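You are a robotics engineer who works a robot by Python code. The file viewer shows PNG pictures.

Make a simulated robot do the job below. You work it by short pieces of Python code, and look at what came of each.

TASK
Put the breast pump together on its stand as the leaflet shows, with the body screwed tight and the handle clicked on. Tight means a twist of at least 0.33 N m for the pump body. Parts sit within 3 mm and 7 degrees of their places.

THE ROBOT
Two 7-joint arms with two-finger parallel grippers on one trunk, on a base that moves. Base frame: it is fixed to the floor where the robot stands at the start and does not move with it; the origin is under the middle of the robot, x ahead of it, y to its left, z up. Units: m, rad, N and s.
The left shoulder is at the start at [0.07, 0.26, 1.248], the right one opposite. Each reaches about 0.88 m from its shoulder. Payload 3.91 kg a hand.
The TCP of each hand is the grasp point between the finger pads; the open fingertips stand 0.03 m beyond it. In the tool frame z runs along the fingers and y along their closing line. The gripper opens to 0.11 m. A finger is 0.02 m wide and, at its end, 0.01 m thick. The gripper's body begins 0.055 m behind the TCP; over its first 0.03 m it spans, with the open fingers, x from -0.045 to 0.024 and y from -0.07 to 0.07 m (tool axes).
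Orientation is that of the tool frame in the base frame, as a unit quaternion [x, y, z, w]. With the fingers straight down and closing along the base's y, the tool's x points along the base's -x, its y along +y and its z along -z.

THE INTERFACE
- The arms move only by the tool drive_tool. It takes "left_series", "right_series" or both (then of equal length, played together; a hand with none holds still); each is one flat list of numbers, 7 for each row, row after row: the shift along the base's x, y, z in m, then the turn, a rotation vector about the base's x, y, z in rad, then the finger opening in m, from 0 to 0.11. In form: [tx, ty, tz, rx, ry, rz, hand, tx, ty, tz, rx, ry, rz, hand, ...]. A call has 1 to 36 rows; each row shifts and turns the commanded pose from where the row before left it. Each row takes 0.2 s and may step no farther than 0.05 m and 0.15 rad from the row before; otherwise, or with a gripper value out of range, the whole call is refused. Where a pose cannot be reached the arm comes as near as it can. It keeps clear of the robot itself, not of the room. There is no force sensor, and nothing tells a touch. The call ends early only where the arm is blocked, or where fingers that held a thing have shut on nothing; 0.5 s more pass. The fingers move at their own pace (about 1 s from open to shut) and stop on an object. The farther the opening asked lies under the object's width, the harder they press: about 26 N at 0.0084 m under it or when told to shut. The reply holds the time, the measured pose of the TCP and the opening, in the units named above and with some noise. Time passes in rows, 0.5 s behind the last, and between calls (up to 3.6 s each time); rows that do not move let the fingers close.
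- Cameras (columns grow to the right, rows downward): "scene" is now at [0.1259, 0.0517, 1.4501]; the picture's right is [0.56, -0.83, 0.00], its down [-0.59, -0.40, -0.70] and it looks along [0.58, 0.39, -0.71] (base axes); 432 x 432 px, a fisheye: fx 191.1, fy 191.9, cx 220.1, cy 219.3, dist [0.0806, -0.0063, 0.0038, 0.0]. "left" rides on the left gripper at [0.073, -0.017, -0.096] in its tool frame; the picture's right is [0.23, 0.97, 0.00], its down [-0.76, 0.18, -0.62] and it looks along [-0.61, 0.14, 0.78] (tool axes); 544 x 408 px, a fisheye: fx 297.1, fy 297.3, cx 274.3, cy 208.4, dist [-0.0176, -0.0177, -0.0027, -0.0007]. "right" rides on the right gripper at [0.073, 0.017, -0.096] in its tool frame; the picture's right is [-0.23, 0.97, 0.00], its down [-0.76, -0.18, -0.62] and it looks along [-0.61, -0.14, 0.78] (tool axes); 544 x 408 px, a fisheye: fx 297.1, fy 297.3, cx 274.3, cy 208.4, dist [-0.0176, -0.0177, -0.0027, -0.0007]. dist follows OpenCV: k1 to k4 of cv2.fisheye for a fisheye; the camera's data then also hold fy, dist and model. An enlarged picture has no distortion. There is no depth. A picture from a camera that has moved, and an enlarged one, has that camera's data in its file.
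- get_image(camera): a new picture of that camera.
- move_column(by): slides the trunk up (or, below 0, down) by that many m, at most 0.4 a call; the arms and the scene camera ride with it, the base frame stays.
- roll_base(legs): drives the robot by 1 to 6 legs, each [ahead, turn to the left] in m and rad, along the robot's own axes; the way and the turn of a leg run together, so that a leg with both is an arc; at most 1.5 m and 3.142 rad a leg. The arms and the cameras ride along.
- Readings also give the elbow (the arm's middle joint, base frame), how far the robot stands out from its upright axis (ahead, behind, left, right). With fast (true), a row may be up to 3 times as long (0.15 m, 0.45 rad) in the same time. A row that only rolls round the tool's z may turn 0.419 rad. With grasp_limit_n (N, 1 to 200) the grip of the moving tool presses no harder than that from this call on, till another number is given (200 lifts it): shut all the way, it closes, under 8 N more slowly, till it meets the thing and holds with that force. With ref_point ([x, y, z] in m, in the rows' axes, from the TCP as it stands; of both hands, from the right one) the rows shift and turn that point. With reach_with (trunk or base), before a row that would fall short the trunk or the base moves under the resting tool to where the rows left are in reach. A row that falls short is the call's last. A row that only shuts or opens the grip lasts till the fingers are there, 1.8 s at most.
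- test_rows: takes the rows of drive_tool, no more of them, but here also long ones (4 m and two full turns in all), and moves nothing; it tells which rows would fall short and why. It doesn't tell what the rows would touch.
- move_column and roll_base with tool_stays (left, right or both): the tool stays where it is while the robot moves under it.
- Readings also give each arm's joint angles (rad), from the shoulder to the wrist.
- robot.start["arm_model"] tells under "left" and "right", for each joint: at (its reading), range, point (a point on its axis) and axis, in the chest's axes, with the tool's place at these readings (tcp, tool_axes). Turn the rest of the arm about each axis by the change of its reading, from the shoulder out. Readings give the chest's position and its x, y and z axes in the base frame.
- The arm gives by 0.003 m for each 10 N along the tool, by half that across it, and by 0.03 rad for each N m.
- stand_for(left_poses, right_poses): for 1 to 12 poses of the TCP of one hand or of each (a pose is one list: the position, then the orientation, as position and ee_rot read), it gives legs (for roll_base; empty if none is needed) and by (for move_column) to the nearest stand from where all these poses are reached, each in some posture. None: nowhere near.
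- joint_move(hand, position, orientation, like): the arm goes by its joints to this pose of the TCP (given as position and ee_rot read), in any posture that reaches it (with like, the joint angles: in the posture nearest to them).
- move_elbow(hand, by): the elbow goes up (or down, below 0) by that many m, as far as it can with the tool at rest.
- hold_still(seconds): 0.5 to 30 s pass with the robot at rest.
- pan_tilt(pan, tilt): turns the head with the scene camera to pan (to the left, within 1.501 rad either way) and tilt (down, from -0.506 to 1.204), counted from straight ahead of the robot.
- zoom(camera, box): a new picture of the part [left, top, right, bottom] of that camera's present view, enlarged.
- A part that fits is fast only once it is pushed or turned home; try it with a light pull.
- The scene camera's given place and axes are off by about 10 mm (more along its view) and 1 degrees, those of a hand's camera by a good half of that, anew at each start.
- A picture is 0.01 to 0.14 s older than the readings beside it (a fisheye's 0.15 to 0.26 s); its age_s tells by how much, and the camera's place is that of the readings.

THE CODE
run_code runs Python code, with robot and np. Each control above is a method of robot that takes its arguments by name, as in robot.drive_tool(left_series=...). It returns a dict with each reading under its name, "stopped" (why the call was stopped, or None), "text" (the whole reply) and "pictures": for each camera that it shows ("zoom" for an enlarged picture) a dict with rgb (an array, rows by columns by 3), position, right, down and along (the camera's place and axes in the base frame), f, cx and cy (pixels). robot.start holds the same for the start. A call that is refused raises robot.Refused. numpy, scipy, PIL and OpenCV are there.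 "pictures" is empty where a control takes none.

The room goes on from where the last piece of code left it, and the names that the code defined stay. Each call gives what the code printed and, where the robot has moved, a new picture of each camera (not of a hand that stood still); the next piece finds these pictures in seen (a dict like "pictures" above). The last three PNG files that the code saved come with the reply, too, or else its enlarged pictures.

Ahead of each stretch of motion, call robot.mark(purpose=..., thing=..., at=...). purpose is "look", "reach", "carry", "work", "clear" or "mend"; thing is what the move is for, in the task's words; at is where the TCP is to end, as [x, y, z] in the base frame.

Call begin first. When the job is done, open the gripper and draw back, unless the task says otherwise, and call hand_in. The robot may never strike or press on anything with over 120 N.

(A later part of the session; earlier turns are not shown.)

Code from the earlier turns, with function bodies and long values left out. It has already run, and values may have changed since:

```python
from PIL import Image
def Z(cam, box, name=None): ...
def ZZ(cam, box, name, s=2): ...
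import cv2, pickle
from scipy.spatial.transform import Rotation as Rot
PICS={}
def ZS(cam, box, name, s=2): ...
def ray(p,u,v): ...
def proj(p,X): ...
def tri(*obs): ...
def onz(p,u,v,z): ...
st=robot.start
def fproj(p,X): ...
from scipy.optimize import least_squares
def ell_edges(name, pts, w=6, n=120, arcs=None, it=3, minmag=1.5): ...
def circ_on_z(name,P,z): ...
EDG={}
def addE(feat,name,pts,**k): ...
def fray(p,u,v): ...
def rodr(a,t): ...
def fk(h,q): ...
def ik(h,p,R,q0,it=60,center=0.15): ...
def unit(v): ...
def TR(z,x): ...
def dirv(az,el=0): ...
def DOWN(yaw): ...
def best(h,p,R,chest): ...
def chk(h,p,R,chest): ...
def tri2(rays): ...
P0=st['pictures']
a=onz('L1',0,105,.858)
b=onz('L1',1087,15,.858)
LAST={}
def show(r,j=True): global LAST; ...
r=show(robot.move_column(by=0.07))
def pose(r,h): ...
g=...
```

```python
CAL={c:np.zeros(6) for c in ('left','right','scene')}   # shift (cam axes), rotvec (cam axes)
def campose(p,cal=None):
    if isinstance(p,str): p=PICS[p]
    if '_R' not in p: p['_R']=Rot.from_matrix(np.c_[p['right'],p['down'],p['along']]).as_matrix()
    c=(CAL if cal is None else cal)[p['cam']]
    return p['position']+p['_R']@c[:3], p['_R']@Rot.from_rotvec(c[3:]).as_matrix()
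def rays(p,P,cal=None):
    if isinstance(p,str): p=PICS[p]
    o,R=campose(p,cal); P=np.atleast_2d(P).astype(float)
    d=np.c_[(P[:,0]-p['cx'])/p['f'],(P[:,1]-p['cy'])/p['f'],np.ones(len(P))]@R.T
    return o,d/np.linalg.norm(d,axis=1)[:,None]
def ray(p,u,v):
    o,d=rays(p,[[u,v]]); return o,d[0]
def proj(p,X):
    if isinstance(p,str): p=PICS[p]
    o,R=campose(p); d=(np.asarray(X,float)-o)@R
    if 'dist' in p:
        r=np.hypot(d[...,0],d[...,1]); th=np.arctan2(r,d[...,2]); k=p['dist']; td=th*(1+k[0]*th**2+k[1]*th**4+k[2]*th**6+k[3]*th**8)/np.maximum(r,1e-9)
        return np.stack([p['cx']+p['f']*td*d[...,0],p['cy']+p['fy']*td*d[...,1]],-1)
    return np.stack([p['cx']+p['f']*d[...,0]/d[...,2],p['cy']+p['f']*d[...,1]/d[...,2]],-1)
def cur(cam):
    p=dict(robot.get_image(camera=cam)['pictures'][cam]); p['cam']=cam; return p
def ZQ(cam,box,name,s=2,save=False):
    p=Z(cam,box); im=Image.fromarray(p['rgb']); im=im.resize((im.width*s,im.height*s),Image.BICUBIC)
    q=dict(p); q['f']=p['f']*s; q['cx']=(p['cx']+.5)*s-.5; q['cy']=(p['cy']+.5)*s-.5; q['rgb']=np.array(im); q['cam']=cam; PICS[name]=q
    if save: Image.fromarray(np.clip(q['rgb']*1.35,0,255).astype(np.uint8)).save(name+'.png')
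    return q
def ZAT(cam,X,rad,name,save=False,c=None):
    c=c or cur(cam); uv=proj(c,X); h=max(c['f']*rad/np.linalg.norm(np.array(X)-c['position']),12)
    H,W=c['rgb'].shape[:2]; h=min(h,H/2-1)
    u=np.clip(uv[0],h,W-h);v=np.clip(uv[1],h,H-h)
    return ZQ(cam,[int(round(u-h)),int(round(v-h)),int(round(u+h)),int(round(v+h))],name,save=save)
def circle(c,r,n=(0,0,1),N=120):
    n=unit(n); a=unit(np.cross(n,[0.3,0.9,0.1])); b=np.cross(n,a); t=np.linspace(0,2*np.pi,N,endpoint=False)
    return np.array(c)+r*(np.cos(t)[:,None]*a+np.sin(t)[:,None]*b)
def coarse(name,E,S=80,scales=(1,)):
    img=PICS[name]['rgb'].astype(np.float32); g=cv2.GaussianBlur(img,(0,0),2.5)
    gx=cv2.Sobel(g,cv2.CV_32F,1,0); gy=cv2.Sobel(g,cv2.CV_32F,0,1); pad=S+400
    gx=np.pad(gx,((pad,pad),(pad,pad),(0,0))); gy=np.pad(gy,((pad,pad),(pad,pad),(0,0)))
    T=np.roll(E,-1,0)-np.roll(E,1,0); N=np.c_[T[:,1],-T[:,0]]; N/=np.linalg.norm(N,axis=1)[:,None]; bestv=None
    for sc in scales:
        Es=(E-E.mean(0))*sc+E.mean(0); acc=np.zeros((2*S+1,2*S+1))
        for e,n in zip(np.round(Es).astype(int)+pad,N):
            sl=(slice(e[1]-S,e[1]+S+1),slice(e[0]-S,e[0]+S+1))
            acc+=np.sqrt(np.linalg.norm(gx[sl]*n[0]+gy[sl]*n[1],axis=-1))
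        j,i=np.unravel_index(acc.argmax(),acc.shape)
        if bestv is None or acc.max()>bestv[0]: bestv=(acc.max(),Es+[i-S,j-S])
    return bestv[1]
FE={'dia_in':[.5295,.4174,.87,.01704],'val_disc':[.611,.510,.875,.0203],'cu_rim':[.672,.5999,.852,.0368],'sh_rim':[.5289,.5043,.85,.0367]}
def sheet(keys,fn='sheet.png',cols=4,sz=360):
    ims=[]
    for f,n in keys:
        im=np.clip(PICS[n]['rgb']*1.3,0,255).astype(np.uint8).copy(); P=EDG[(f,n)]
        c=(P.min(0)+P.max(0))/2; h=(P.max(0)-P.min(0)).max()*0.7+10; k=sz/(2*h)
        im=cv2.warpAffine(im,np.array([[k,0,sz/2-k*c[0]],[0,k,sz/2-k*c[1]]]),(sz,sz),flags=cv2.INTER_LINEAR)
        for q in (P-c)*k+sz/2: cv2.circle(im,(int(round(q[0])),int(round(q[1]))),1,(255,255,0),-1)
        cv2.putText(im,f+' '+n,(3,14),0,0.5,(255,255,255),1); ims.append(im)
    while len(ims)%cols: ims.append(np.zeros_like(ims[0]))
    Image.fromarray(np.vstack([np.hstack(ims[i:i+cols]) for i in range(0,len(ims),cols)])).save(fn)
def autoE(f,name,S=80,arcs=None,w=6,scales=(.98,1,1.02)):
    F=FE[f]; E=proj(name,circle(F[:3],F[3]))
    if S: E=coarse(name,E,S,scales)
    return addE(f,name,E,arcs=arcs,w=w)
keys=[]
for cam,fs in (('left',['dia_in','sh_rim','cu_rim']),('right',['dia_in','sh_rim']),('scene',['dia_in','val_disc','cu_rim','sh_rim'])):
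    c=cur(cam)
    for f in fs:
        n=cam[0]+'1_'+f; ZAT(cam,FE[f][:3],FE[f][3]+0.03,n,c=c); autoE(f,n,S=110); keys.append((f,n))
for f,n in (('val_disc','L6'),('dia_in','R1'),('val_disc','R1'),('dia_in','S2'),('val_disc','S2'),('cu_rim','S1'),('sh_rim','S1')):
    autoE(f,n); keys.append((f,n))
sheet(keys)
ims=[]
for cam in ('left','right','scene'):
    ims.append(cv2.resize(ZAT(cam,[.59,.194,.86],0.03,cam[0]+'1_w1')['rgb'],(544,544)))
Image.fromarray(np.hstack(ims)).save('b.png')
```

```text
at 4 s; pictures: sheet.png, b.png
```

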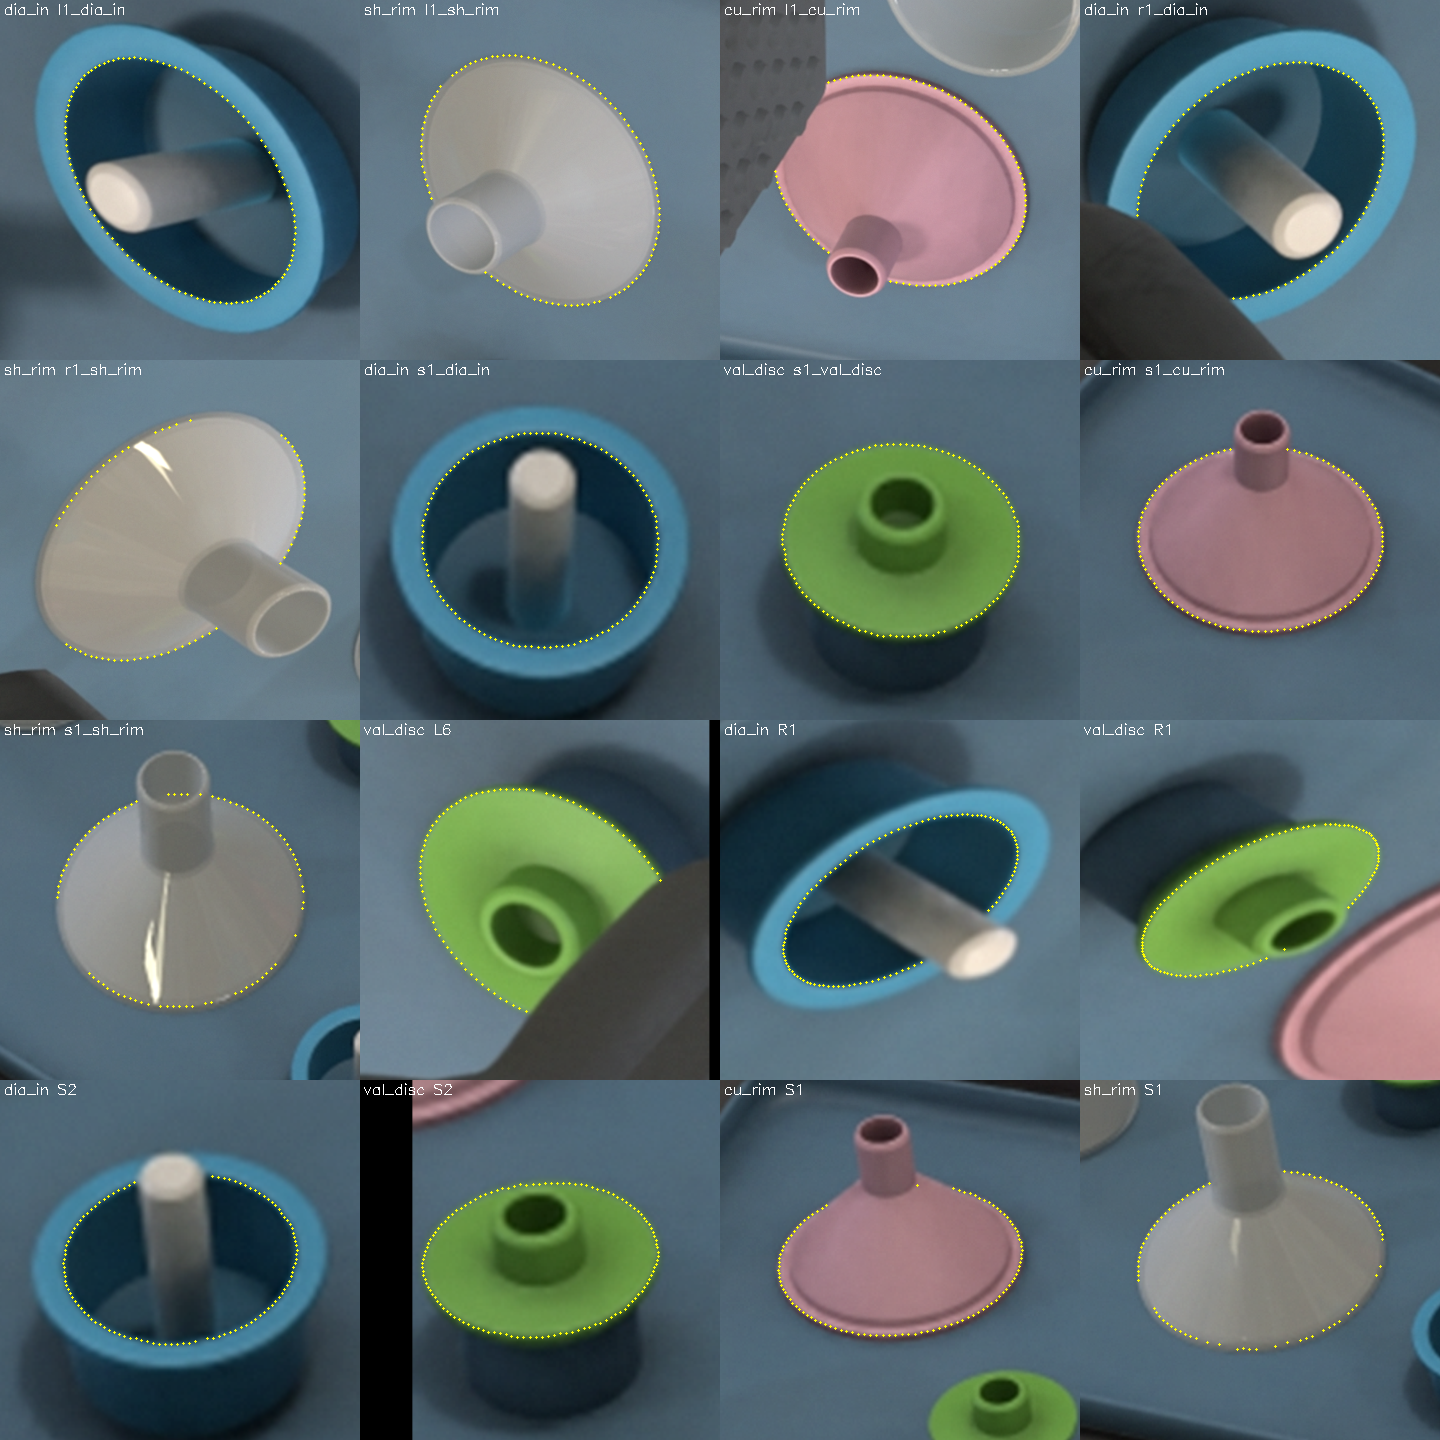

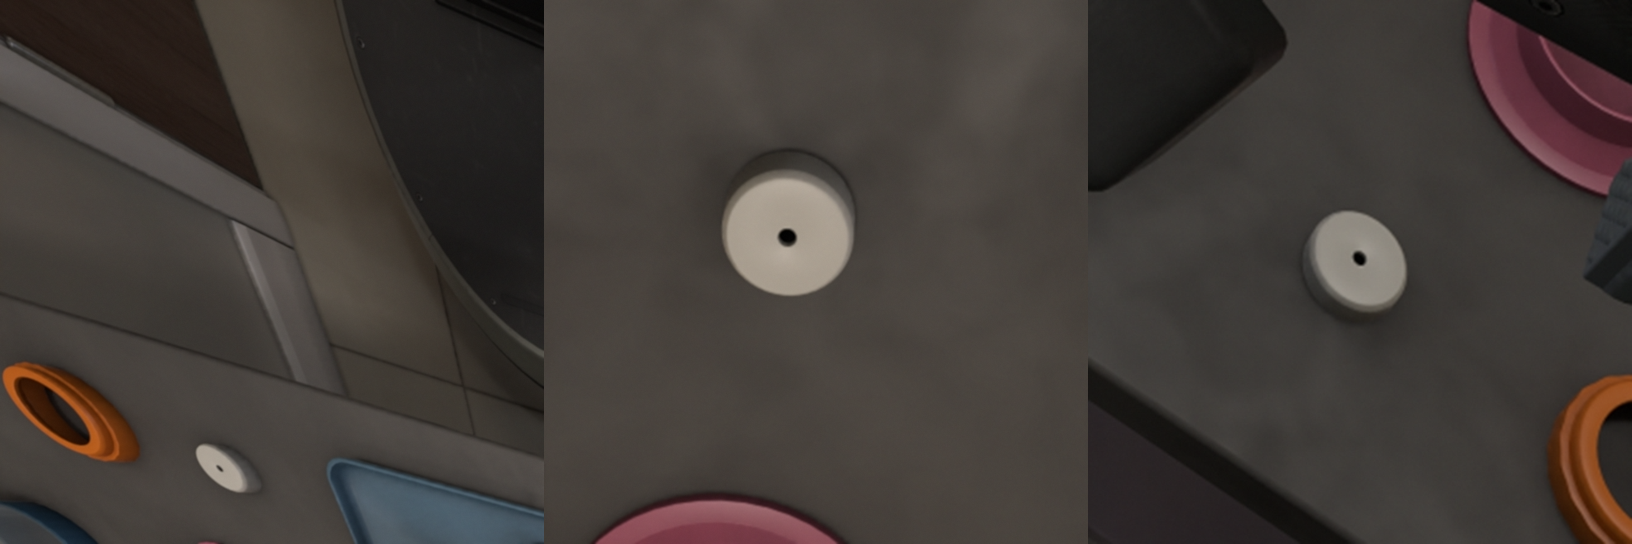

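```python
PT={}; FP={'w1':[.585,.192,.86]}
def dot(name,u,v,r=16):
    g=PICS[name]['rgb'].astype(float).mean(-1); u=int(u);v=int(v)
    for _ in range(2):
        w=g[v-r:v+r+1,u-r:u+r+1]; t=(np.median(w)+w.min())/2; m=np.clip(t+8-w,0,16); yy,xx=np.mgrid[-r:r+1,-r:r+1]
        uu=u+(m*xx).sum()/m.sum(); vv=v+(m*yy).sum()/m.sum(); u=int(round(uu));v=int(round(vv))
    return np.array([uu,vv])
for n,u,v,rr in (('l1_w1',440,936,12),('r1_w1',487,474,36),('s1_w1',(1359-1088)*864/544,258*864/544,24),('S4',261,742,16),('L4',734,496,16),('R2',731,527,10)):
    PT[('w1',n)]=dot(n,u,v,rr); print(n,PT[('w1',n)])
def vkey(n): p=PICS[n]; return (p['cam'],)+tuple(np.round(p['position'],4))
USE=['dia_in','val_disc','cu_rim']; SKIP=set()
def BA(sv=0.0002,sr=0.0003,verbose=True):
    E=[k for k in EDG if k[0] in USE and k not in SKIP]; Pk=[k for k in PT if k not in SKIP]
    fs=sorted({k[0] for k in E}); ps=sorted({k[0] for k in Pk}); vs=sorted({vkey(k[1]) for k in E+Pk}); cams=list(CAL)
    x0=np.r_[np.concatenate([CAL[c] for c in cams]),np.ravel([FE[f] for f in fs]),np.ravel([FP[f] for f in ps]),np.zeros(6*len(vs))]
    i1=18;i2=i1+4*len(fs);i3=i2+3*len(ps); vi={k[1]:vs.index(vkey(k[1])) for k in E+Pk}
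    def res(x,det=False):
        out=[];D={}
        def cal(n): c=PICS[n]['cam']; i=cams.index(c); return {c:x[6*i:6*i+6]+(0 if det else x[i3+6*vi[n]:i3+6*vi[n]+6])}
        for f,n in E:
            F=x[i1+4*fs.index(f):][:4]; P=EDG[(f,n)][::3]; o,d=rays(n,P,cal(n)); t=(F[2]-o[2])/d[:,2]; X=o+d*t[:,None]; rv=X[:,:2]-F[:2]; rr=np.linalg.norm(rv,axis=1)
            nn=np.c_[rv/rr[:,None],0*rr]; tt=np.cross([0,0,1],nn); m=np.cross(d,tt); m/=np.linalg.norm(m,axis=1)[:,None]
            e=(rr-F[3])*np.abs((m*nn).sum(1)); out.append(e/t/0.0012); D[(f,n)]=np.sqrt((e**2).mean())
        for f,n in Pk:
            X=x[i2+3*ps.index(f):][:3]; o,d=rays(n,PT[(f,n)],cal(n)); e=np.cross(d[0],X-o); out.append(e/np.linalg.norm(X-o)/0.0004); D[(f,n)]=np.linalg.norm(e)
        for i,c in enumerate(cams): out.append(x[6*i:6*i+6]/(np.array([.01,.01,.015,.015,.015,.015]) if c=='scene' else np.array([.005,.005,.008,.009,.009,.009])))
        out.append((x[i3:].reshape(-1,6)/[sv,sv,sv,sr,sr,sr]).ravel())
        for fn in EXTRA: out.append(fn({c:x[6*i:6*i+6] for i,c in enumerate(cams)}))
        return D if det else np.concatenate(out)
    s=least_squares(res,x0,x_scale=0.001,loss='soft_l1',f_scale=2.0); x=s.x; sd=np.sqrt(np.diag(np.linalg.pinv(s.jac.T@s.jac)))
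    for i,c in enumerate(cams): CAL[c]=x[6*i:6*i+6].copy(); print(c,(CAL[c]*1000).round(1),'+-',(sd[6*i:6*i+6]*1000).round(1))
    for i,f in enumerate(fs): FE[f]=x[i1+4*i:][:4].copy(); print(f,FE[f],(sd[i1+4*i:][:4]*1000).round(1))
    for i,f in enumerate(ps): FP[f]=x[i2+3*i:][:3].copy(); print(f,FP[f],(sd[i2+3*i:][:3]*1000).round(1))
    print('cost',s.cost)
    if verbose: print({k[0]+':'+k[1]:round(float(v*1000),2) for k,v in res(x,True).items()})
EXTRA=[]
BA()
```

```text
l1_w1 [439.3447 936.7501]
r1_w1 [486.4861 474.1876]
s1_w1 [430.7536 410.039 ]
S4 [261.1364 742.8014]
L4 [734.0617 496.142 ]
R2 [730.8904 527.5852]
left [ 1.  -0.3  2.9 -4.9 -1.7  0.7] +- [2.4 3.1 4.8 2.4 3.6 3.8]
right [ 4.   4.7  3.  -0.3 -4.3  4.1] +- [3.3 3.7 4.8 3.9 3.8 3.8]
scene [ -3.    0.2   8.7 -10.3  15.2  14.3] +- [4.1 3.8 4.1 2.9 4.4 3.9]
cu_rim [0.6737 0.5999 0.8529 0.0367] [5.  3.6 6.1 0.2]
dia_in [0.5308 0.4189 0.8713 0.0169] [4.3 3.2 5.8 0.1]
val_disc [0.6146 0.511  0.8734 0.0204] [4.7 3.4 5.9 0.1]
w1 [0.5882 0.1895 0.8578] [4.9 4.2 5.7]
cost 8.759888087347267
{'dia_in:L1': 0.08, 'val_disc:L1': 0.09, 'cu_rim:L2': 0.15, 'dia_in:l1_dia_in': 0.12, 'cu_rim:l1_cu_rim': 0.13, 'dia_in:r1_dia_in': 0.11, 'dia_in:s1_dia_in': 0.15, 'val_disc:s1_val_disc': 0.18, 'cu_rim:s1_cu_rim': 0.12, 'val_disc:L6': 0.11, 'dia_in:R1': 0.19, 'val_disc:R1': 0.08, 'dia_in:S2': 0.18, 'val_disc:S2': 0.14, 'cu_rim:S1': 0.14, 'w1:l1_w1': 0.39, 'w1:r1_w1': 0.04, 'w1:s1_w1': 0.23, 'w1:S4': 0.32, 'w1:L4': 0.31, 'w1:R2': 0.05}
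at 4 s; pictures: none, as the robot has not moved
```

```python
ims=[]
for cam,box,n in (('left',[120,110,200,190],'lfA'),('left',[340,155,420,235],'lfB'),('right',[120,150,200,230],'rfA'),('right',[350,100,430,180],'rfB')):
    q=ZQ(cam,box,n); ims.append(np.clip(cv2.resize(q['rgb'],(544,544),interpolation=cv2.INTER_AREA)*2.0,0,255).astype(np.uint8))
Image.fromarray(np.vstack([np.hstack(ims[:2]),np.hstack(ims[2:])])).save('a.png')
ZQ('right',[100,150,220,270],'R5',save=True); ZQ('scene',[300,250,400,350],'S6',save=True)
ZAT('left',[.585,.352,.91],0.06,'l1_body');ZAT('left',[.545,.603,.90],0.07,'l1_bot');ZAT('right',[.545,.603,.90],0.07,'r1_bot');ZAT('scene',[.545,.603,.90],0.07,'s1_bot');ZAT('right',[.73,.43,.855],0.07,'r1_han');ZAT('left',[.70,.18,.86],0.05,'l1_stand');
```

```text
at 4 s; pictures: a.png, R5.png, S6.png
```

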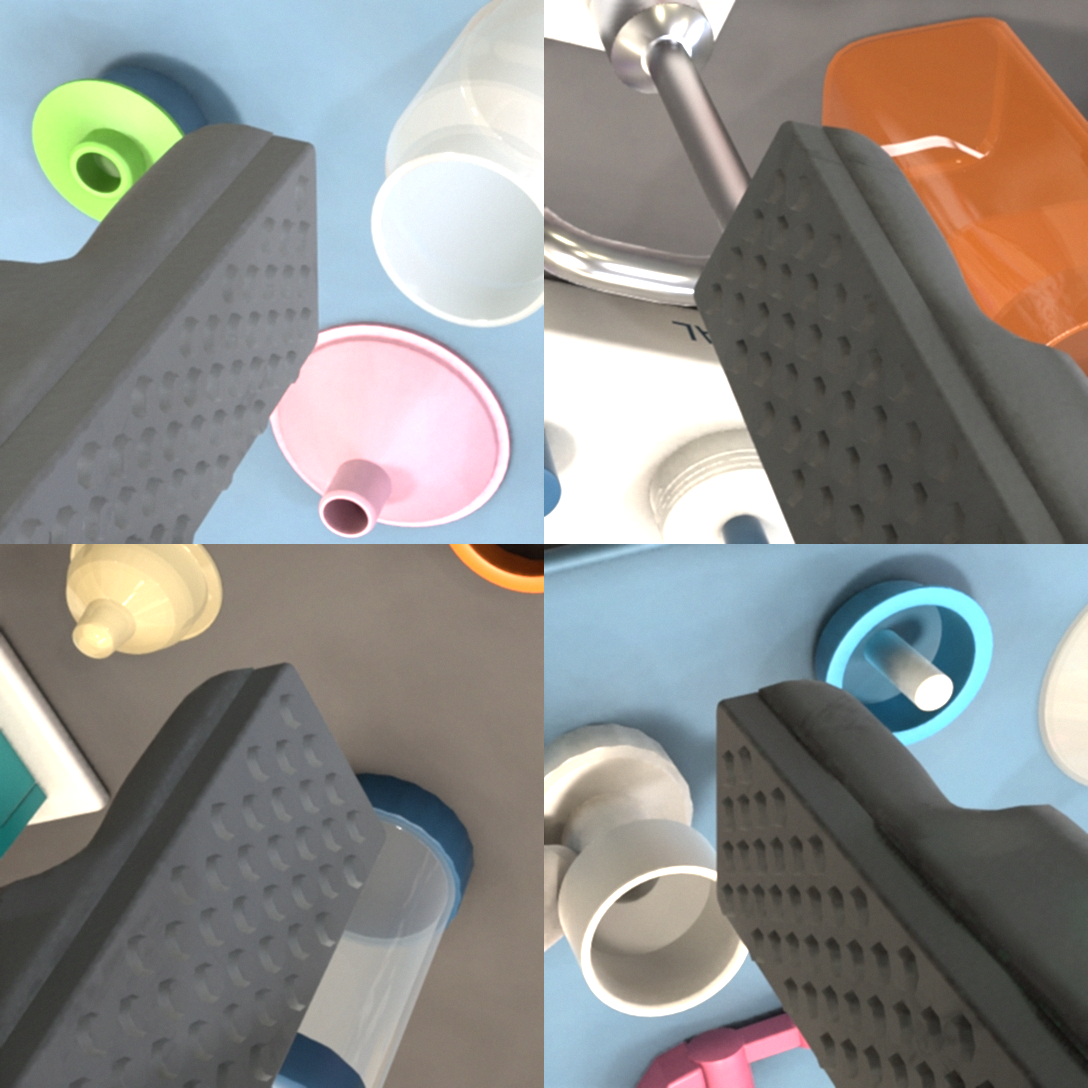

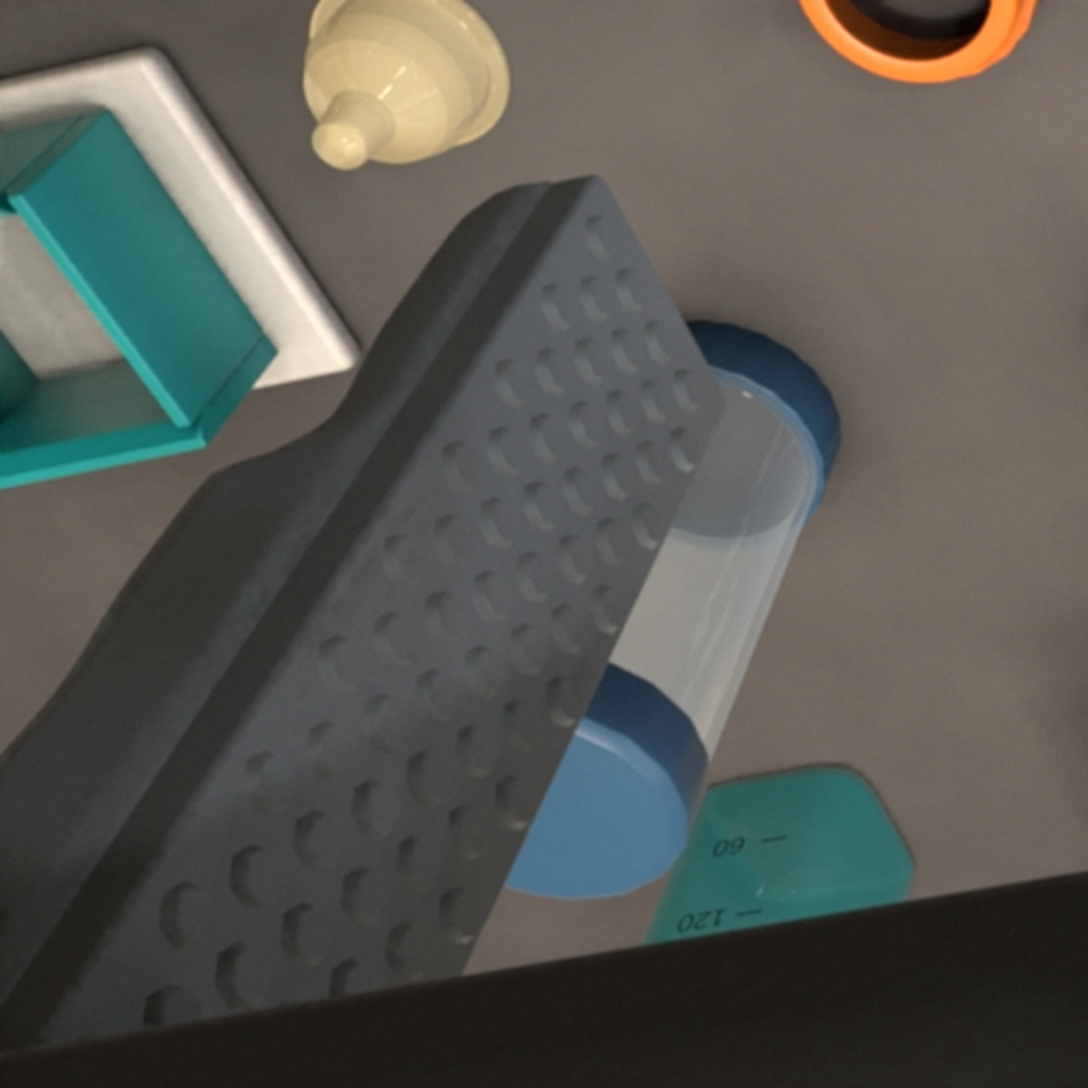

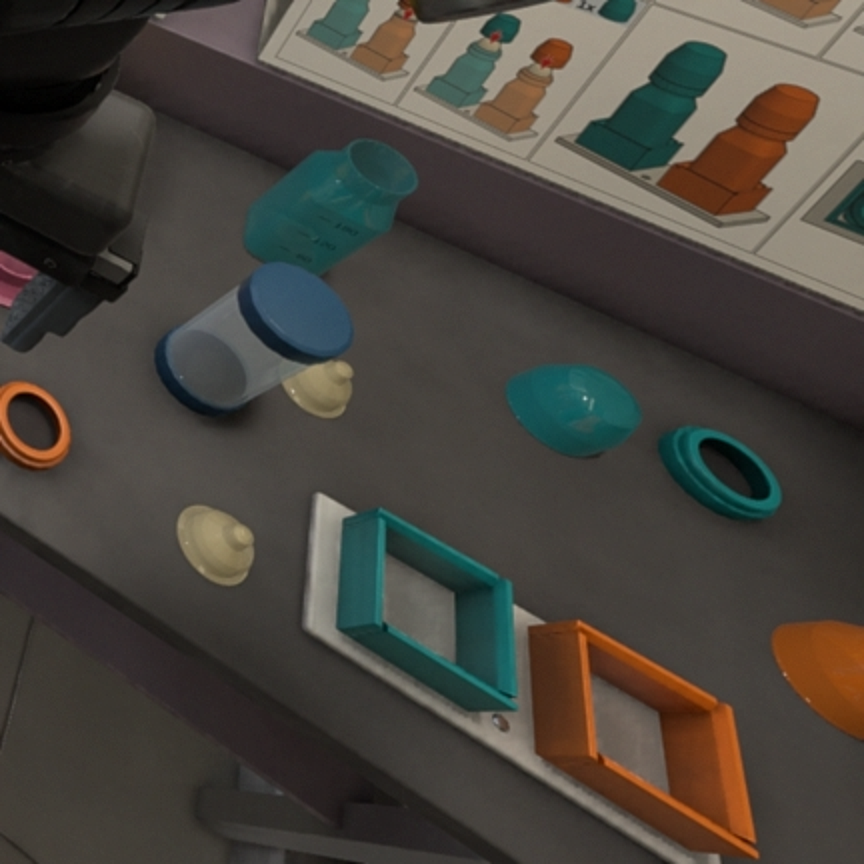

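```python
MOUNT={}
for h,s in (('left',1),('right',-1)):
    rt=unit([0.2275*s,0.9738,0]); al=unit([-0.607,0.1417*s,0.782]); al=unit(al-rt*(al@rt))
    MOUNT[h]=(np.array([0.073,-0.017*s,-0.096]),np.c_[rt,np.cross(al,rt),al])
def tcp_of(p):
    if isinstance(p,str): p=PICS[p]
    campose(p); t,M=MOUNT[p['cam']]; R=p['_R']@M.T; return p['position']-R@t,R
TIPS=[('lfA',315,143,1,-.055),('lfA',319,340,-1,-.055),('lfB',241,118,1,.055),('lfB',148,296,-1,.055),('rfA',290,116,1,-.055),('rfA',387,292,-1,-.055),('rfB',174,157,1,.055),('rfB',174,358,-1,.055)]
TIPS=[(n,2*u+.5,2*v+.5,s,y) for n,u,v,s,y in TIPS]
def tips(cal=None):
    out=[]
    for n,u,v,s,y in TIPS:
        P,R=tcp_of(n); o,d=rays(n,[[u,v]],cal); o=R.T@(o-P); d=R.T@d[0]; out.append(o+d*(0.03-o[2])/d[2])
    return np.array(out)
print(tips()); print(tips({c:np.zeros(6) for c in CAL}))
print(tcp_of('L1'),tcp_of('R1'))
```

```text
[[ 0.0119 -0.0546  0.03  ]
 [-0.0066 -0.0546  0.03  ]
 [ 0.0117  0.0517  0.03  ]
 [-0.0074  0.0519  0.03  ]
 [ 0.0116 -0.054   0.03  ]
 [-0.0076 -0.0542  0.03  ]
 [ 0.0112  0.0554  0.03  ]
 [-0.0077  0.0553  0.03  ]]
[[ 0.0128 -0.0565  0.03  ]
 [-0.0059 -0.0564  0.03  ]
 [ 0.0127  0.0517  0.03  ]
 [-0.0066  0.0518  0.03  ]
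 [ 0.0177 -0.0559  0.03  ]
 [-0.0013 -0.0559  0.03  ]
 [ 0.0179  0.0531  0.03  ]
 [-0.0009  0.0531  0.03  ]]
(array([0.4026, 0.4895, 1.1079]), array([[-1.    ,  0.0004, -0.0007],
       [ 0.0004,  1.    , -0.0011],
       [ 0.0007, -0.0011, -1.    ]])) (array([0.3128, 0.0489, 1.1169]), array([[-1.    ,  0.0011,  0.0008],
       [ 0.0011,  1.    ,  0.0002],
       [-0.0008,  0.0002, -1.    ]]))
at 4 s; pictures: none, as the robot has not moved
```

```python
def tipres(cal):
    T=tips(cal); out=[]; sp=[]
    for k in (0,4):
        t=T[k:k+4]; out+=[t[:2,0].mean()/0.0003,t[2:,0].mean()/0.0003,t[:,1].mean()/0.0002]; sp.append(t[2:,1].mean()-t[:2,1].mean())
    out+=[(sp[0]-sp[1])/0.0003,(np.mean(sp)-0.1105)/0.0015]
    return np.array(out)
EXTRA=[tipres]
BA(verbose=False); print(tips())
def fitF(f,names=None,fix=None):
    ks=[k for k in EDG if k[0]==f and (names is None or k[1] in names)]
    def res(F):
        out=[]
        for k in ks:
            o,d=rays(k[1],EDG[k]); X=o+d*((F[2]-o[2])/d[:,2])[:,None]; out.append(np.linalg.norm(X[:,:2]-F[:2],axis=1)-F[3])
        if fix: out.append([(F[i]-v)*100 for i,v in fix.items()])
        return np.concatenate(out)*1000
    s=least_squares(res,FE[f],x_scale=.001); FE[f]=s.x; print(f,[k[1] for k in ks],s.x,'rms mm %.2f'%np.sqrt((s.fun**2).mean())); return s.x
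FE['bo_top']=[.546,.603,.948,.021]; keys=[]
for n in ('l1_bot','r1_bot','s1_bot'): autoE('bo_top',n,S=60); keys.append(('bo_top',n))
fitF('bo_top')
addE('st_top','R3',[(320,645),(535,465),(779,665),(565,841),(390,512),(710,793)],w=4); addE('st_fl','R3',[(240,520),(550,267),(888,550),(320,350),(790,360),(820,712),(300,680)],arcs=[(310,220)],w=5)
addE('st_floor','R3',[(370,575),(420,655),(500,700),(580,712),(680,688),(750,615)],arcs=[(200,335)])
keys+=[('st_top','R3'),('st_fl','R3'),('st_floor','R3')]
for f,zs in (('st_fl',(.847,.85,.853)),('st_top',(.872,.876,.88)),('st_floor',(.85,.854))):
    for z in zs: print(f,z,circ_on_z('R3',EDG[(f,'R3')],z))
print('tube top',tri(('R5',585,812),('S6',301,308)), onz('S6',205,365,.855))
sheet(keys,cols=3)
```

```text
left [ 1.2  2.6 -0.1 -4.6  2.2 -0.5] +- [0.4 0.4 1.7 2.  1.7 1.3]
right [ 3.   6.1  3.  -2.4  1.6  3.5] +- [0.3 0.6 1.7 2.5 1.6 1.1]
scene [-1.2 -0.5  7.  -7.2 11.7 12.3] +- [2.4 2.  1.4 2.5 3.1 2. ]
cu_rim [0.6737 0.6022 0.8563 0.0367] [1.5 0.7 2.3 0.1]
dia_in [0.5315 0.4202 0.8741 0.017 ] [1.2 0.5 2.  0.1]
val_disc [0.6149 0.5129 0.8766 0.0205] [1.4 0.6 2.1 0.1]
w1 [0.5895 0.1911 0.8605] [1.4 0.6 2. ]
cost 15.416418615611507
[[ 0.0096 -0.0551  0.03  ]
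 [-0.0094 -0.055   0.03  ]
 [ 0.0096  0.0548  0.03  ]
 [-0.01    0.055   0.03  ]
 [ 0.0097 -0.055   0.03  ]
 [-0.0096 -0.0551  0.03  ]
 [ 0.0095  0.0552  0.03  ]
 [-0.0096  0.0552  0.03  ]]
bo_top ['L2', 'l1_bot', 'r1_bot', 's1_bot'] [0.5469 0.6041 0.9517 0.0208] rms mm 0.42
st_fl 0.847 (array([0.7068, 0.1794]), np.float64(0.04310362597947303), np.float64(4.267108353100497e-05))
st_fl 0.85 (array([0.7048, 0.1796]), np.float64(0.04280644315619603), np.float64(4.2376882920548334e-05))
st_fl 0.853 (array([0.7027, 0.1798]), np.float64(0.042509260332920275), np.float64(4.2082682310082974e-05))
st_top 0.872 (array([0.7069, 0.1794]), np.float64(0.029541534537896316), np.float64(4.620711725994316e-05))
st_top 0.876 (array([0.704 , 0.1796]), np.float64(0.029253410400461217), np.float64(4.575645056261245e-05))
st_top 0.88 (array([0.7011, 0.1799]), np.float64(0.028965286263025924), np.float64(4.5305783865289403e-05))
st_floor 0.85 (array([0.7052, 0.1796]), np.float64(0.02618404671630443), np.float64(4.311007336041197e-05))
st_floor 0.854 (array([0.7025, 0.1798]), np.float64(0.025941670464673924), np.float64(4.2711019001041766e-05))
tube top (array([0.7544, 0.042 , 0.9604]), array([0.0028, 0.0028])) [0.7416 0.0444 0.855 ]
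at 4 s; pictures: sheet.png
```

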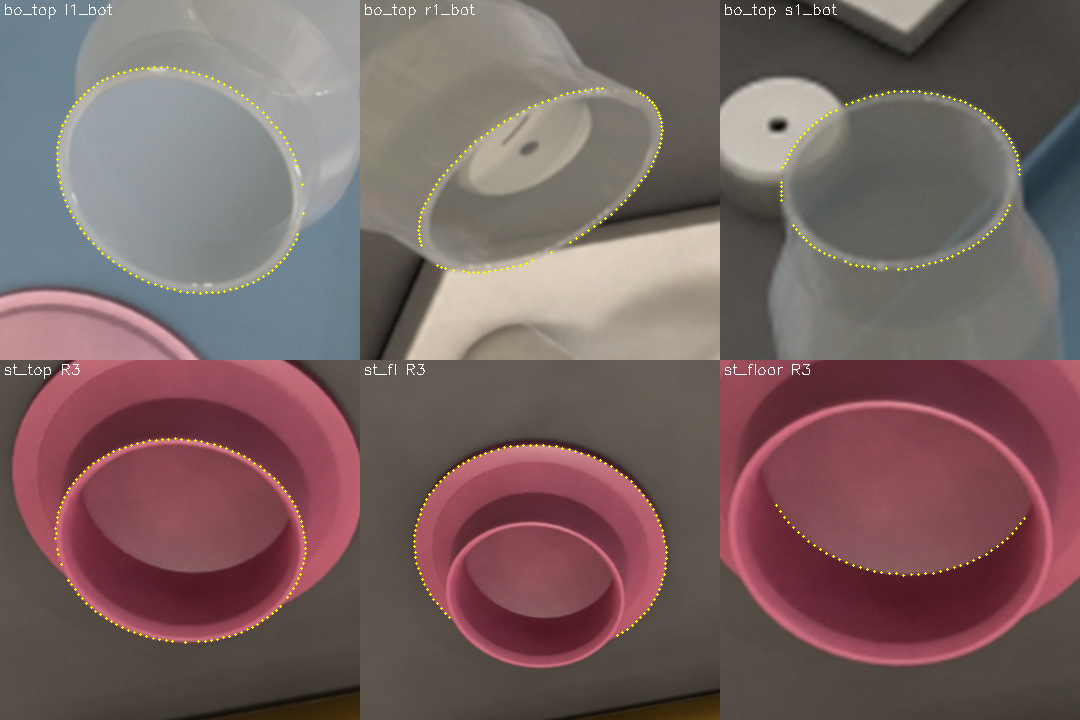

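```python
TH=18.3
def chest(r=None):
    r=r or LAST; return np.array(r['chest position']),Rot.from_matrix(np.array(r['chest axes']).T).as_matrix()
def ikw(h,p,R,q0=None):
    c,C=chest()
    if q0 is None: return best(h,C.T@(np.array(p)-c),C.T@R,np.zeros(3))
    return ik(h,C.T@(np.array(p)-c),C.T@R,q0)
def fkw(h,q):
    c,C=chest(); P,R,pts,_=fk(h,q); return c+C@P,C@R,c+pts@C.T
ST=np.array([.703,.180,0]); UP=np.array([0,0,1.])
RH=TR(dirv(TH+20,-15),UP); pH=ST+[0,0,.915]-0.012*RH[:,2]; pH0=pH-0.11*RH[:,2]+[0,0,0.02]
pB=np.array([.547,.604,1.075]); RB=DOWN(TH-25)
for h,p,R in (('right',pH0,RH),('left',pB,RB)):
    q,e,m=ikw(h,p,R); print(h,p,q,e,m); q0=np.array(LAST[h+'_joint angles'])
    for s in np.linspace(0,1,9):
        P,RR,pts=fkw(h,q0+(q-q0)*s); print('  ',P,RR[:,2],'elb',pts[3],'v %.2f'%(pts[3]@dirv(TH+90)))
print(ikw('left',ST+[0,0,.97],DOWN(TH-60)),ikw('left',ST+[0,0,1.1],DOWN(TH-60)))
```

```text
right [0.6105 0.107  0.9666] [-0.283   0.2142 -0.6786  2.2357  0.4088 -0.5456  2.999 ] 3.5082814645754024e-16 0.0029963775138766024
   [0.4767 0.2078 1.1859] [-0.0003 -0.0006 -1.    ] elb [0.6129 0.0168 1.5169] v -0.18
   [0.3905 0.2484 1.1721] [-0.4263  0.1961 -0.8831] elb [0.663  0.0157 1.419 ] v -0.19
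   [0.3325 0.2824 1.2068] [-0.7334  0.3897 -0.5569] elb [0.684  0.0044 1.3106] v -0.21
   [0.3288 0.3095 1.2616] [-0.8051  0.5796 -0.1262] elb [ 0.6738 -0.0176  1.2014] v -0.23
   [0.3823 0.3246 1.2986] [-0.6121  0.7484  0.2555] elb [ 0.6334 -0.05    1.1015] v -0.25
   [0.472  0.3192 1.287 ] [-0.2235  0.8637  0.4518] elb [ 0.5668 -0.0915  1.0203] v -0.26
   [0.562  0.2838 1.2159] [0.2246 0.8891 0.3989] elb [ 0.4805 -0.1397  0.9655] v -0.28
   [0.616  0.2127 1.0985] [0.5858 0.8004 0.1272] elb [ 0.383  -0.1919  0.9423] v -0.30
   [0.6105 0.107  0.9666] [ 0.758   0.5987 -0.2588] elb [ 0.2841 -0.2447  0.9528] v -0.32
left [0.547 0.604 1.075] [ 1.926   0.8973 -2.0661  1.7924 -1.3153  0.1668  1.9989] 9.931947336609072e-17 0.15078997669258754
   [0.4239 0.6536 1.178 ] [-0.0002 -0.     -1.    ] elb [0.1891 0.6644 1.5043] v 0.57
   [0.3747 0.6932 1.1605] [ 0.0763 -0.053  -0.9957] elb [0.1187 0.6763 1.4693] v 0.60
   [0.3497 0.6998 1.1186] [ 0.1452 -0.1483 -0.9782] elb [0.0785 0.6867 1.4132] v 0.63
   [0.357  0.6806 1.0698] [ 0.1906 -0.2602 -0.9466] elb [0.0743 0.6964 1.3519] v 0.64
   [0.3907 0.6457 1.0311] [ 0.1939 -0.3573 -0.9136] elb [0.1041 0.7049 1.302 ] v 0.64
   [0.4364 0.6077 1.0114] [ 0.1518 -0.4046 -0.9018] elb [0.1588 0.7101 1.2771] v 0.62
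   [0.4812 0.5806 1.0116] [ 0.0841 -0.3699 -0.9253] elb [0.2244 0.7089 1.285 ] v 0.60
   [0.5189 0.577  1.0313] [ 0.0249 -0.2335 -0.972 ] elb [0.2852 0.698  1.3261] v 0.57
   [0.547 0.604 1.075] [-0.  0. -1.] elb [0.3274 0.675  1.3941] v 0.54
(array([ 1.5772, -0.1897, -1.9344,  1.2109, -1.2297,  0.1316,  1.9483]), np.float64(2.221004181079914e-16), np.float64(0.21171448558622866)) (array([ 1.8995, -0.1756, -1.9566,  1.3589, -1.2003,  0.4076,  2.074 ]), np.float64(1.4900697056691315e-16), np.float64(0.22578686599871306))
at 4 s; pictures: none, as the robot has not moved
```

```python
for az in (20,30,40):
  for el in (-15,-22):
    RH=TR(dirv(TH+az,el),UP); pH=ST+[0,0,.915]-0.012*RH[:,2]
    for back in (0,0.07,0.10):
        p=pH-back*RH[:,2]; q,e,m=ikw('right',p,RH,[0.7,0.5,-1.7,1.8,0.7,-0.7,-2.4]); el_=fkw('right',q)[2][3]
        print(az,el,back,q.round(2),round(e,4),round(m,2),el_.round(2),'v %.2f'%(el_@dirv(TH+90)))
a=onz('R5',760,432,.853); print(a, onz('R5',841,430,.853), onz('S6',205,365,.853),onz('L4',370,800,.853))
```

```text
20 -15 0 [ 0.54  0.41 -1.64  1.81  1.04 -0.66 -2.71] 0.0 0.29 [ 0.55 -0.22  1.01] v -0.38
20 -15 0.07 [ 0.28  0.46 -1.45  2.04  1.06 -0.58 -3.  ] 0.004 0.0 [ 0.48 -0.26  0.98] v -0.40
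20 -15 0.1 [ 0.18  0.48 -1.4   2.13  1.07 -0.54 -3.  ] 0.0351 0.0 [ 0.45 -0.28  0.98] v -0.41
20 -22 0 [ 0.65  0.42 -1.72  1.86  1.01 -0.85 -2.64] 0.0 0.36 [ 0.58 -0.21  1.03] v -0.39
20 -22 0.07 [ 0.35  0.45 -1.48  2.12  1.12 -0.79 -3.  ] 0.0225 0.0 [ 0.5  -0.25  0.99] v -0.40
20 -22 0.1 [ 0.18  0.44 -1.32  2.22  1.07 -0.76 -3.  ] 0.0718 0.0 [ 0.45 -0.26  0.97] v -0.39
30 -15 0 [ 0.62  0.51 -1.68  1.83  0.8  -0.57 -2.52] 0.0 0.48 [ 0.58 -0.25  1.04] v -0.42
30 -15 0.07 [ 0.43  0.62 -1.55  2.05  0.84 -0.54 -2.74] 0.0 0.26 [ 0.53 -0.31  1.02] v -0.46
30 -15 0.1 [ 0.31  0.67 -1.45  2.14  0.82 -0.52 -2.83] 0.0 0.17 [ 0.5  -0.33  1.02] v -0.47
30 -22 0 [ 0.7   0.53 -1.7   1.89  0.69 -0.73 -2.43] 0.0 0.57 [ 0.6  -0.25  1.05] v -0.43
30 -22 0.07 [ 0.5   0.63 -1.55  2.13  0.77 -0.75 -2.71] 0.0 0.29 [ 0.55 -0.3   1.03] v -0.46
30 -22 0.1 [ 0.33  0.66 -1.39  2.23  0.73 -0.74 -2.83] 0.0 0.17 [ 0.51 -0.32  1.02] v -0.47
40 -15 0 [ 0.67  0.59 -1.64  1.82  0.55 -0.42 -2.39] 0.0 0.61 [ 0.59 -0.27  1.06] v -0.45
40 -15 0.07 [ 0.52  0.74 -1.54  2.03  0.56 -0.41 -2.53] 0.0 0.48 [ 0.56 -0.34  1.06] v -0.49
40 -15 0.1 [ 0.43  0.81 -1.47  2.11  0.54 -0.39 -2.58] 0.0 0.41 [ 0.54 -0.36  1.06] v -0.51
40 -22 0 [ 0.71  0.61 -1.61  1.88  0.4  -0.56 -2.31] 0.0 0.63 [ 0.6  -0.28  1.07] v -0.45
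40 -22 0.07 [ 0.56  0.76 -1.48  2.1   0.4  -0.59 -2.45] 0.0 0.41 [ 0.57 -0.34  1.07] v -0.50
40 -22 0.1 [ 0.46  0.82 -1.39  2.19  0.37 -0.6  -2.5 ] 0.0 0.32 [ 0.55 -0.36  1.07] v -0.52
[0.7357 0.0547 0.853 ] [0.7335 0.0743 0.853 ] [0.7429 0.0441 0.853 ] [0.7398 0.0406 0.853 ]
at 4 s; pictures: none, as the robot has not moved
```

```python
def draw(name,lines,fn,gain=1.6):
    im=np.clip(PICS[name]['rgb']*gain,0,255).astype(np.uint8).copy(); cols=[(255,255,0),(0,255,255),(255,0,0),(0,255,0),(255,128,0),(255,0,255)]
    for i,L in enumerate(lines):
        uv=proj(name,np.atleast_2d(L))
        if len(uv)==1: cv2.circle(im,tuple(np.round(uv[0]*16).astype(int).tolist()),48,cols[i%6],1,cv2.LINE_AA,4)
        else: cv2.polylines(im,[np.round(uv*16).astype(np.int32)],True,cols[i%6],1,cv2.LINE_AA,4)
    if fn: Image.fromarray(im).save(fn)
    return im
def TCP(h): return tcp_of(cur(h))
for h,fn in (('right','a.png'),('left','b.png')):
    P,R=TCP(h); ZAT('scene',P-0.07*R[:,2],0.13,'tmp')
    box=lambda z:[P+R@[x,y,z] for x,y in ((-.045,-.07),(.024,-.07),(.024,.07),(-.045,.07))]
    draw('tmp',[box(-.055),box(-.085),P+R@MOUNT[h][0],[P+R@[.01,-.055,.03],P+R@[-.01,-.055,.03]],[P+R@[.01,.055,.03],P+R@[-.01,.055,.03]]],fn,2.2)
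```

```text
at 4 s; pictures: a.png, b.png
```

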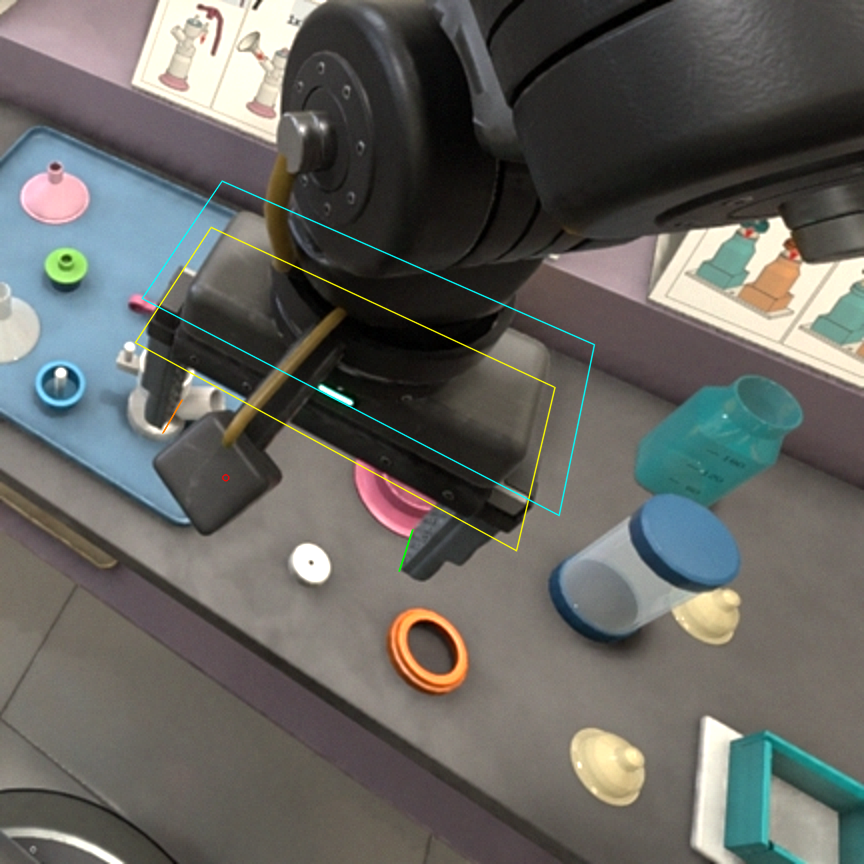

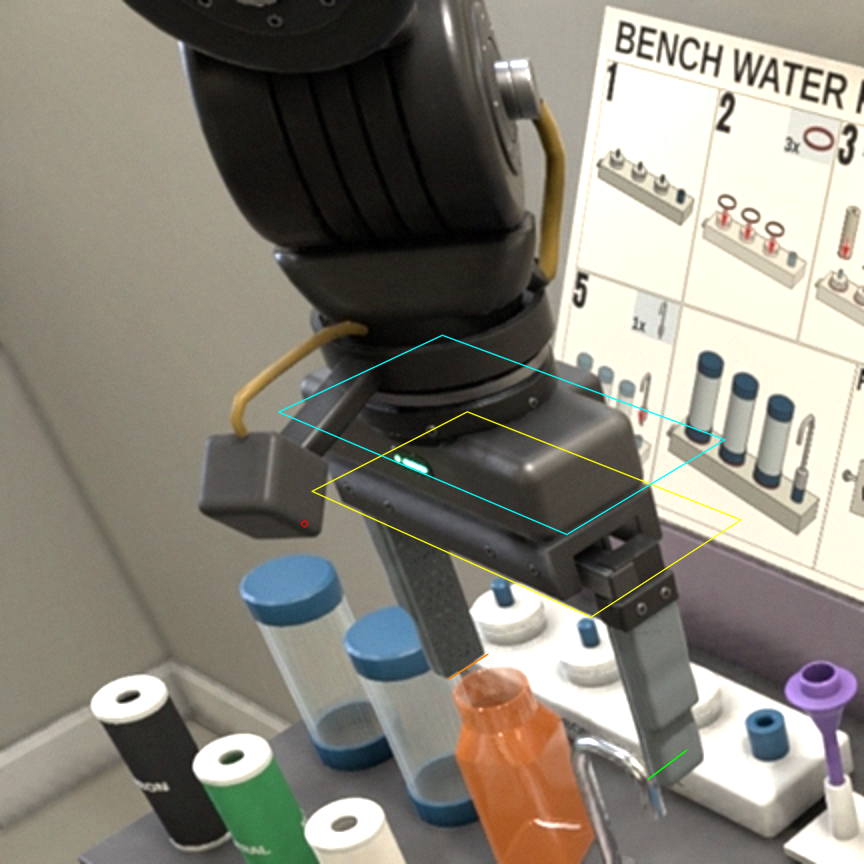

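```python
RH=TR(dirv(TH+27,-16),UP); pH=ST+[0,0,.912]-0.012*RH[:,2]; pH0=pH-0.085*RH[:,2]+[0,0,0.01]
q,e,m=ikw('right',pH0,RH,[0.7,0.5,-1.7,1.8,0.7,-0.7,-2.4]); print(q,e,m); q0=np.array(LAST['right_joint angles'])
for s in np.linspace(0,1,9):
    P,RR,pts=fkw('right',q0+(q-q0)*s); print('  ',P,RR[:,2],'elb',pts[3],'v %.2f'%(pts[3]@dirv(TH+90)))
qR=q
```

```text
[ 0.3221  0.5958 -1.4551  2.1352  0.8892 -0.5947 -2.8963] 1.4850984930687634e-16 0.10571764062885114
   [0.4767 0.2078 1.1859] [-0.0003 -0.0006 -1.    ] elb [0.6129 0.0168 1.5169] v -0.18
   [0.4272 0.2478 1.1672] [-0.3596  0.2197 -0.9069] elb [ 0.6638 -0.0028  1.444 ] v -0.21
   [0.3966 0.2843 1.1777] [-0.6101  0.446  -0.6548] elb [ 0.6957 -0.0291  1.3618] v -0.25
   [0.4009 0.3131 1.1999] [-0.6739  0.6634 -0.3251] elb [ 0.7066 -0.0625  1.2764] v -0.28
   [0.4421 0.3276 1.211 ] [-0.5327  0.8459 -0.0254] elb [ 0.6963 -0.1026  1.1943] v -0.32
   [0.5082 0.3199 1.1923] [-0.2325  0.961   0.1494] elb [ 0.6668 -0.1485  1.1217] v -0.35
   [0.5775 0.2832 1.1363] [0.1349 0.9794 0.1506] elb [ 0.6214 -0.1988  1.0639] v -0.38
   [0.6264 0.2138 1.0491] [ 0.4654  0.885  -0.0115] elb [ 0.565  -0.2517  1.0246] v -0.42
   [0.6374 0.1137 0.9487] [ 0.6761  0.6833 -0.2756] elb [ 0.5031 -0.305   1.0061] v -0.45
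at 4 s; pictures: none, as the robot has not moved
```

```python
CMD={}
def jm(h,p,R,like):
    r=robot.joint_move(hand=h,position=[float(x) for x in p],orientation=Rot.from_matrix(R).as_quat().tolist(),like=[float(x) for x in like])
    CMD[h]=[np.array(p,float),R.copy(),CMD.get(h,[0,0,0.11])[2]]
    return show(r)
robot.mark(purpose='reach',thing='stand, to steady the bottle',at=pH0.tolist())
jm('right',pH0,RH,qR)
pB=np.array([.547,.604,1.06]); RB=DOWN(TH-30); q,e,m=ikw('left',pB,RB); print(q,e,m)
robot.mark(purpose='reach',thing='bottle',at=pB.tolist())
try: jm('left',pB,RB,q)
except robot.Refused as ex: print('refused',ex)
for h in CMD:
    P,R=TCP(h); print(h,P-CMD[h][0],Rot.from_matrix(R@CMD[h][1].T).as_rotvec())
```

```text
t 8.3 stopped: None
  left [0.4244 0.654  1.1784] [-0.158  0.988  0.001  0.   ] open 0.1098 q [-0.407, 2.149, 0.337, 2.042, -1.201, 0.405, 2.334] elb [0.1902, 0.6648, 1.5038]
  right [0.638  0.1137 0.9484] [ 0.736  0.307  0.558 -0.231] open 0.1101 q [0.318, 0.592, -1.454, 2.133, 0.894, -0.59, -2.904] elb [0.5014, -0.3056, 1.0026]
  chest [0.1944, 0.0644, 1.3184] base [0.1944, 0.0668, 0.319]
[ 1.8803  0.9    -2.0491  1.7821 -1.3039  0.1382  1.9045] 1.9799419499088893e-16 0.16218633987503428
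t 13.2 stopped: None
  left [0.5468 0.6038 1.0585] [ 0.101  0.995 -0.002  0.001] open 0.1098 q [1.894, 0.901, -2.066, 1.785, -1.292, 0.147, 1.908] elb [0.3283, 0.6764, 1.3856]
  right [0.6379 0.1137 0.9483] [ 0.736  0.307  0.558 -0.231] open 0.1101 q [0.323, 0.592, -1.461, 2.136, 0.901, -0.593, -2.906] elb [0.5058, -0.3015, 1.004]
  chest [0.196, 0.0631, 1.3174] base [0.1944, 0.0668, 0.319]
right [-0.0006  0.001  -0.0011] [-0.0002 -0.0015 -0.0006]
left [ 0.0005 -0.0003 -0.0008] [-0.0037 -0.0029  0.0032]
at 13 s; pictures: scene, right, left
```

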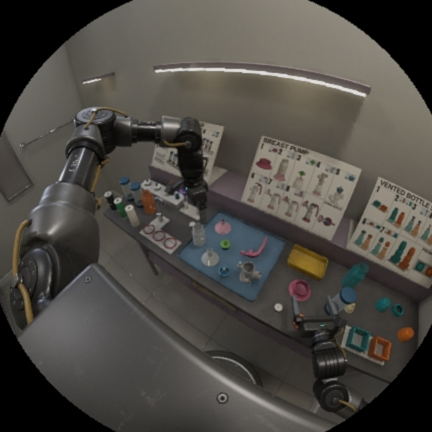

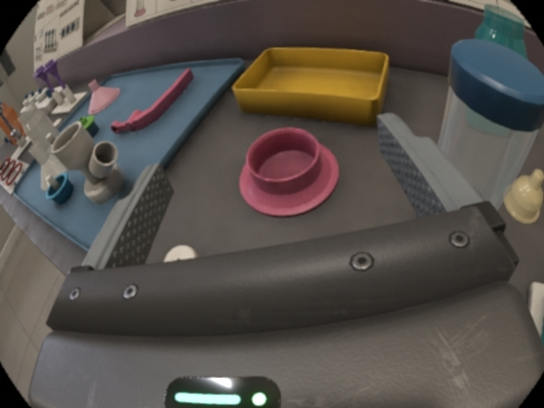

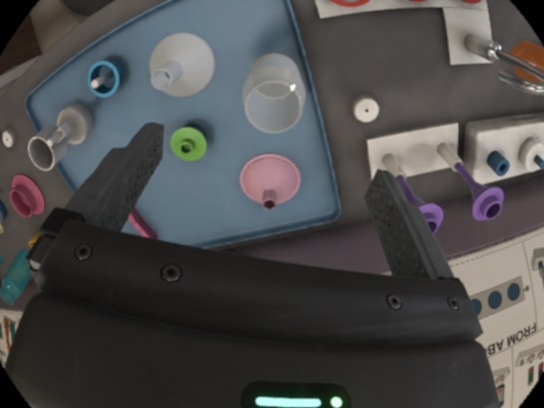

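```python
print(cur('scene')['position'],cur('scene')['along'],PICS['S6']['position'],PICS['S6']['along'])
FE['st_fl']=[.703,.18,.852,.0426]; FE['st_top']=[.703,.18,.877,.0292]; FE['st_floor']=[.703,.18,.853,.026]
keys=[]
for cam,fs in (('left',['dia_in','val_disc','cu_rim','bo_top','st_top']),('right',['st_fl','st_top','dia_in']),('scene',['dia_in','val_disc','st_fl','st_top'])):
    c=cur(cam)
    for f in fs:
        n=cam[0]+'2_'+f; ZAT(cam,FE[f][:3],FE[f][3]+0.012,n,c=c)
        try: autoE(f,n,S=40,w=5,scales=(.99,1,1.01)); keys.append((f,n))
        except Exception as ex: print(n,ex)
for cam in ('left','scene'):
    n=cam[0]+'2_w1'; q=ZAT(cam,FP['w1'],0.03,n); uv=proj(n,FP['w1']); PT[('w1',n)]=dot(n,*uv,r=14 if cam=='left' else 28); print(uv,PT[('w1',n)])
sheet(keys)
```

```text
[0.2989 0.1516 1.5193] [ 0.4278  0.5539 -0.7142] [0.2991 0.1522 1.5203] [ 0.4278  0.5536 -0.7145]
[291.8122 533.9445] [308.6261 536.6723]
[413.8509 426.6692] [415.1792 425.5314]
at 13 s; pictures: sheet.png
```

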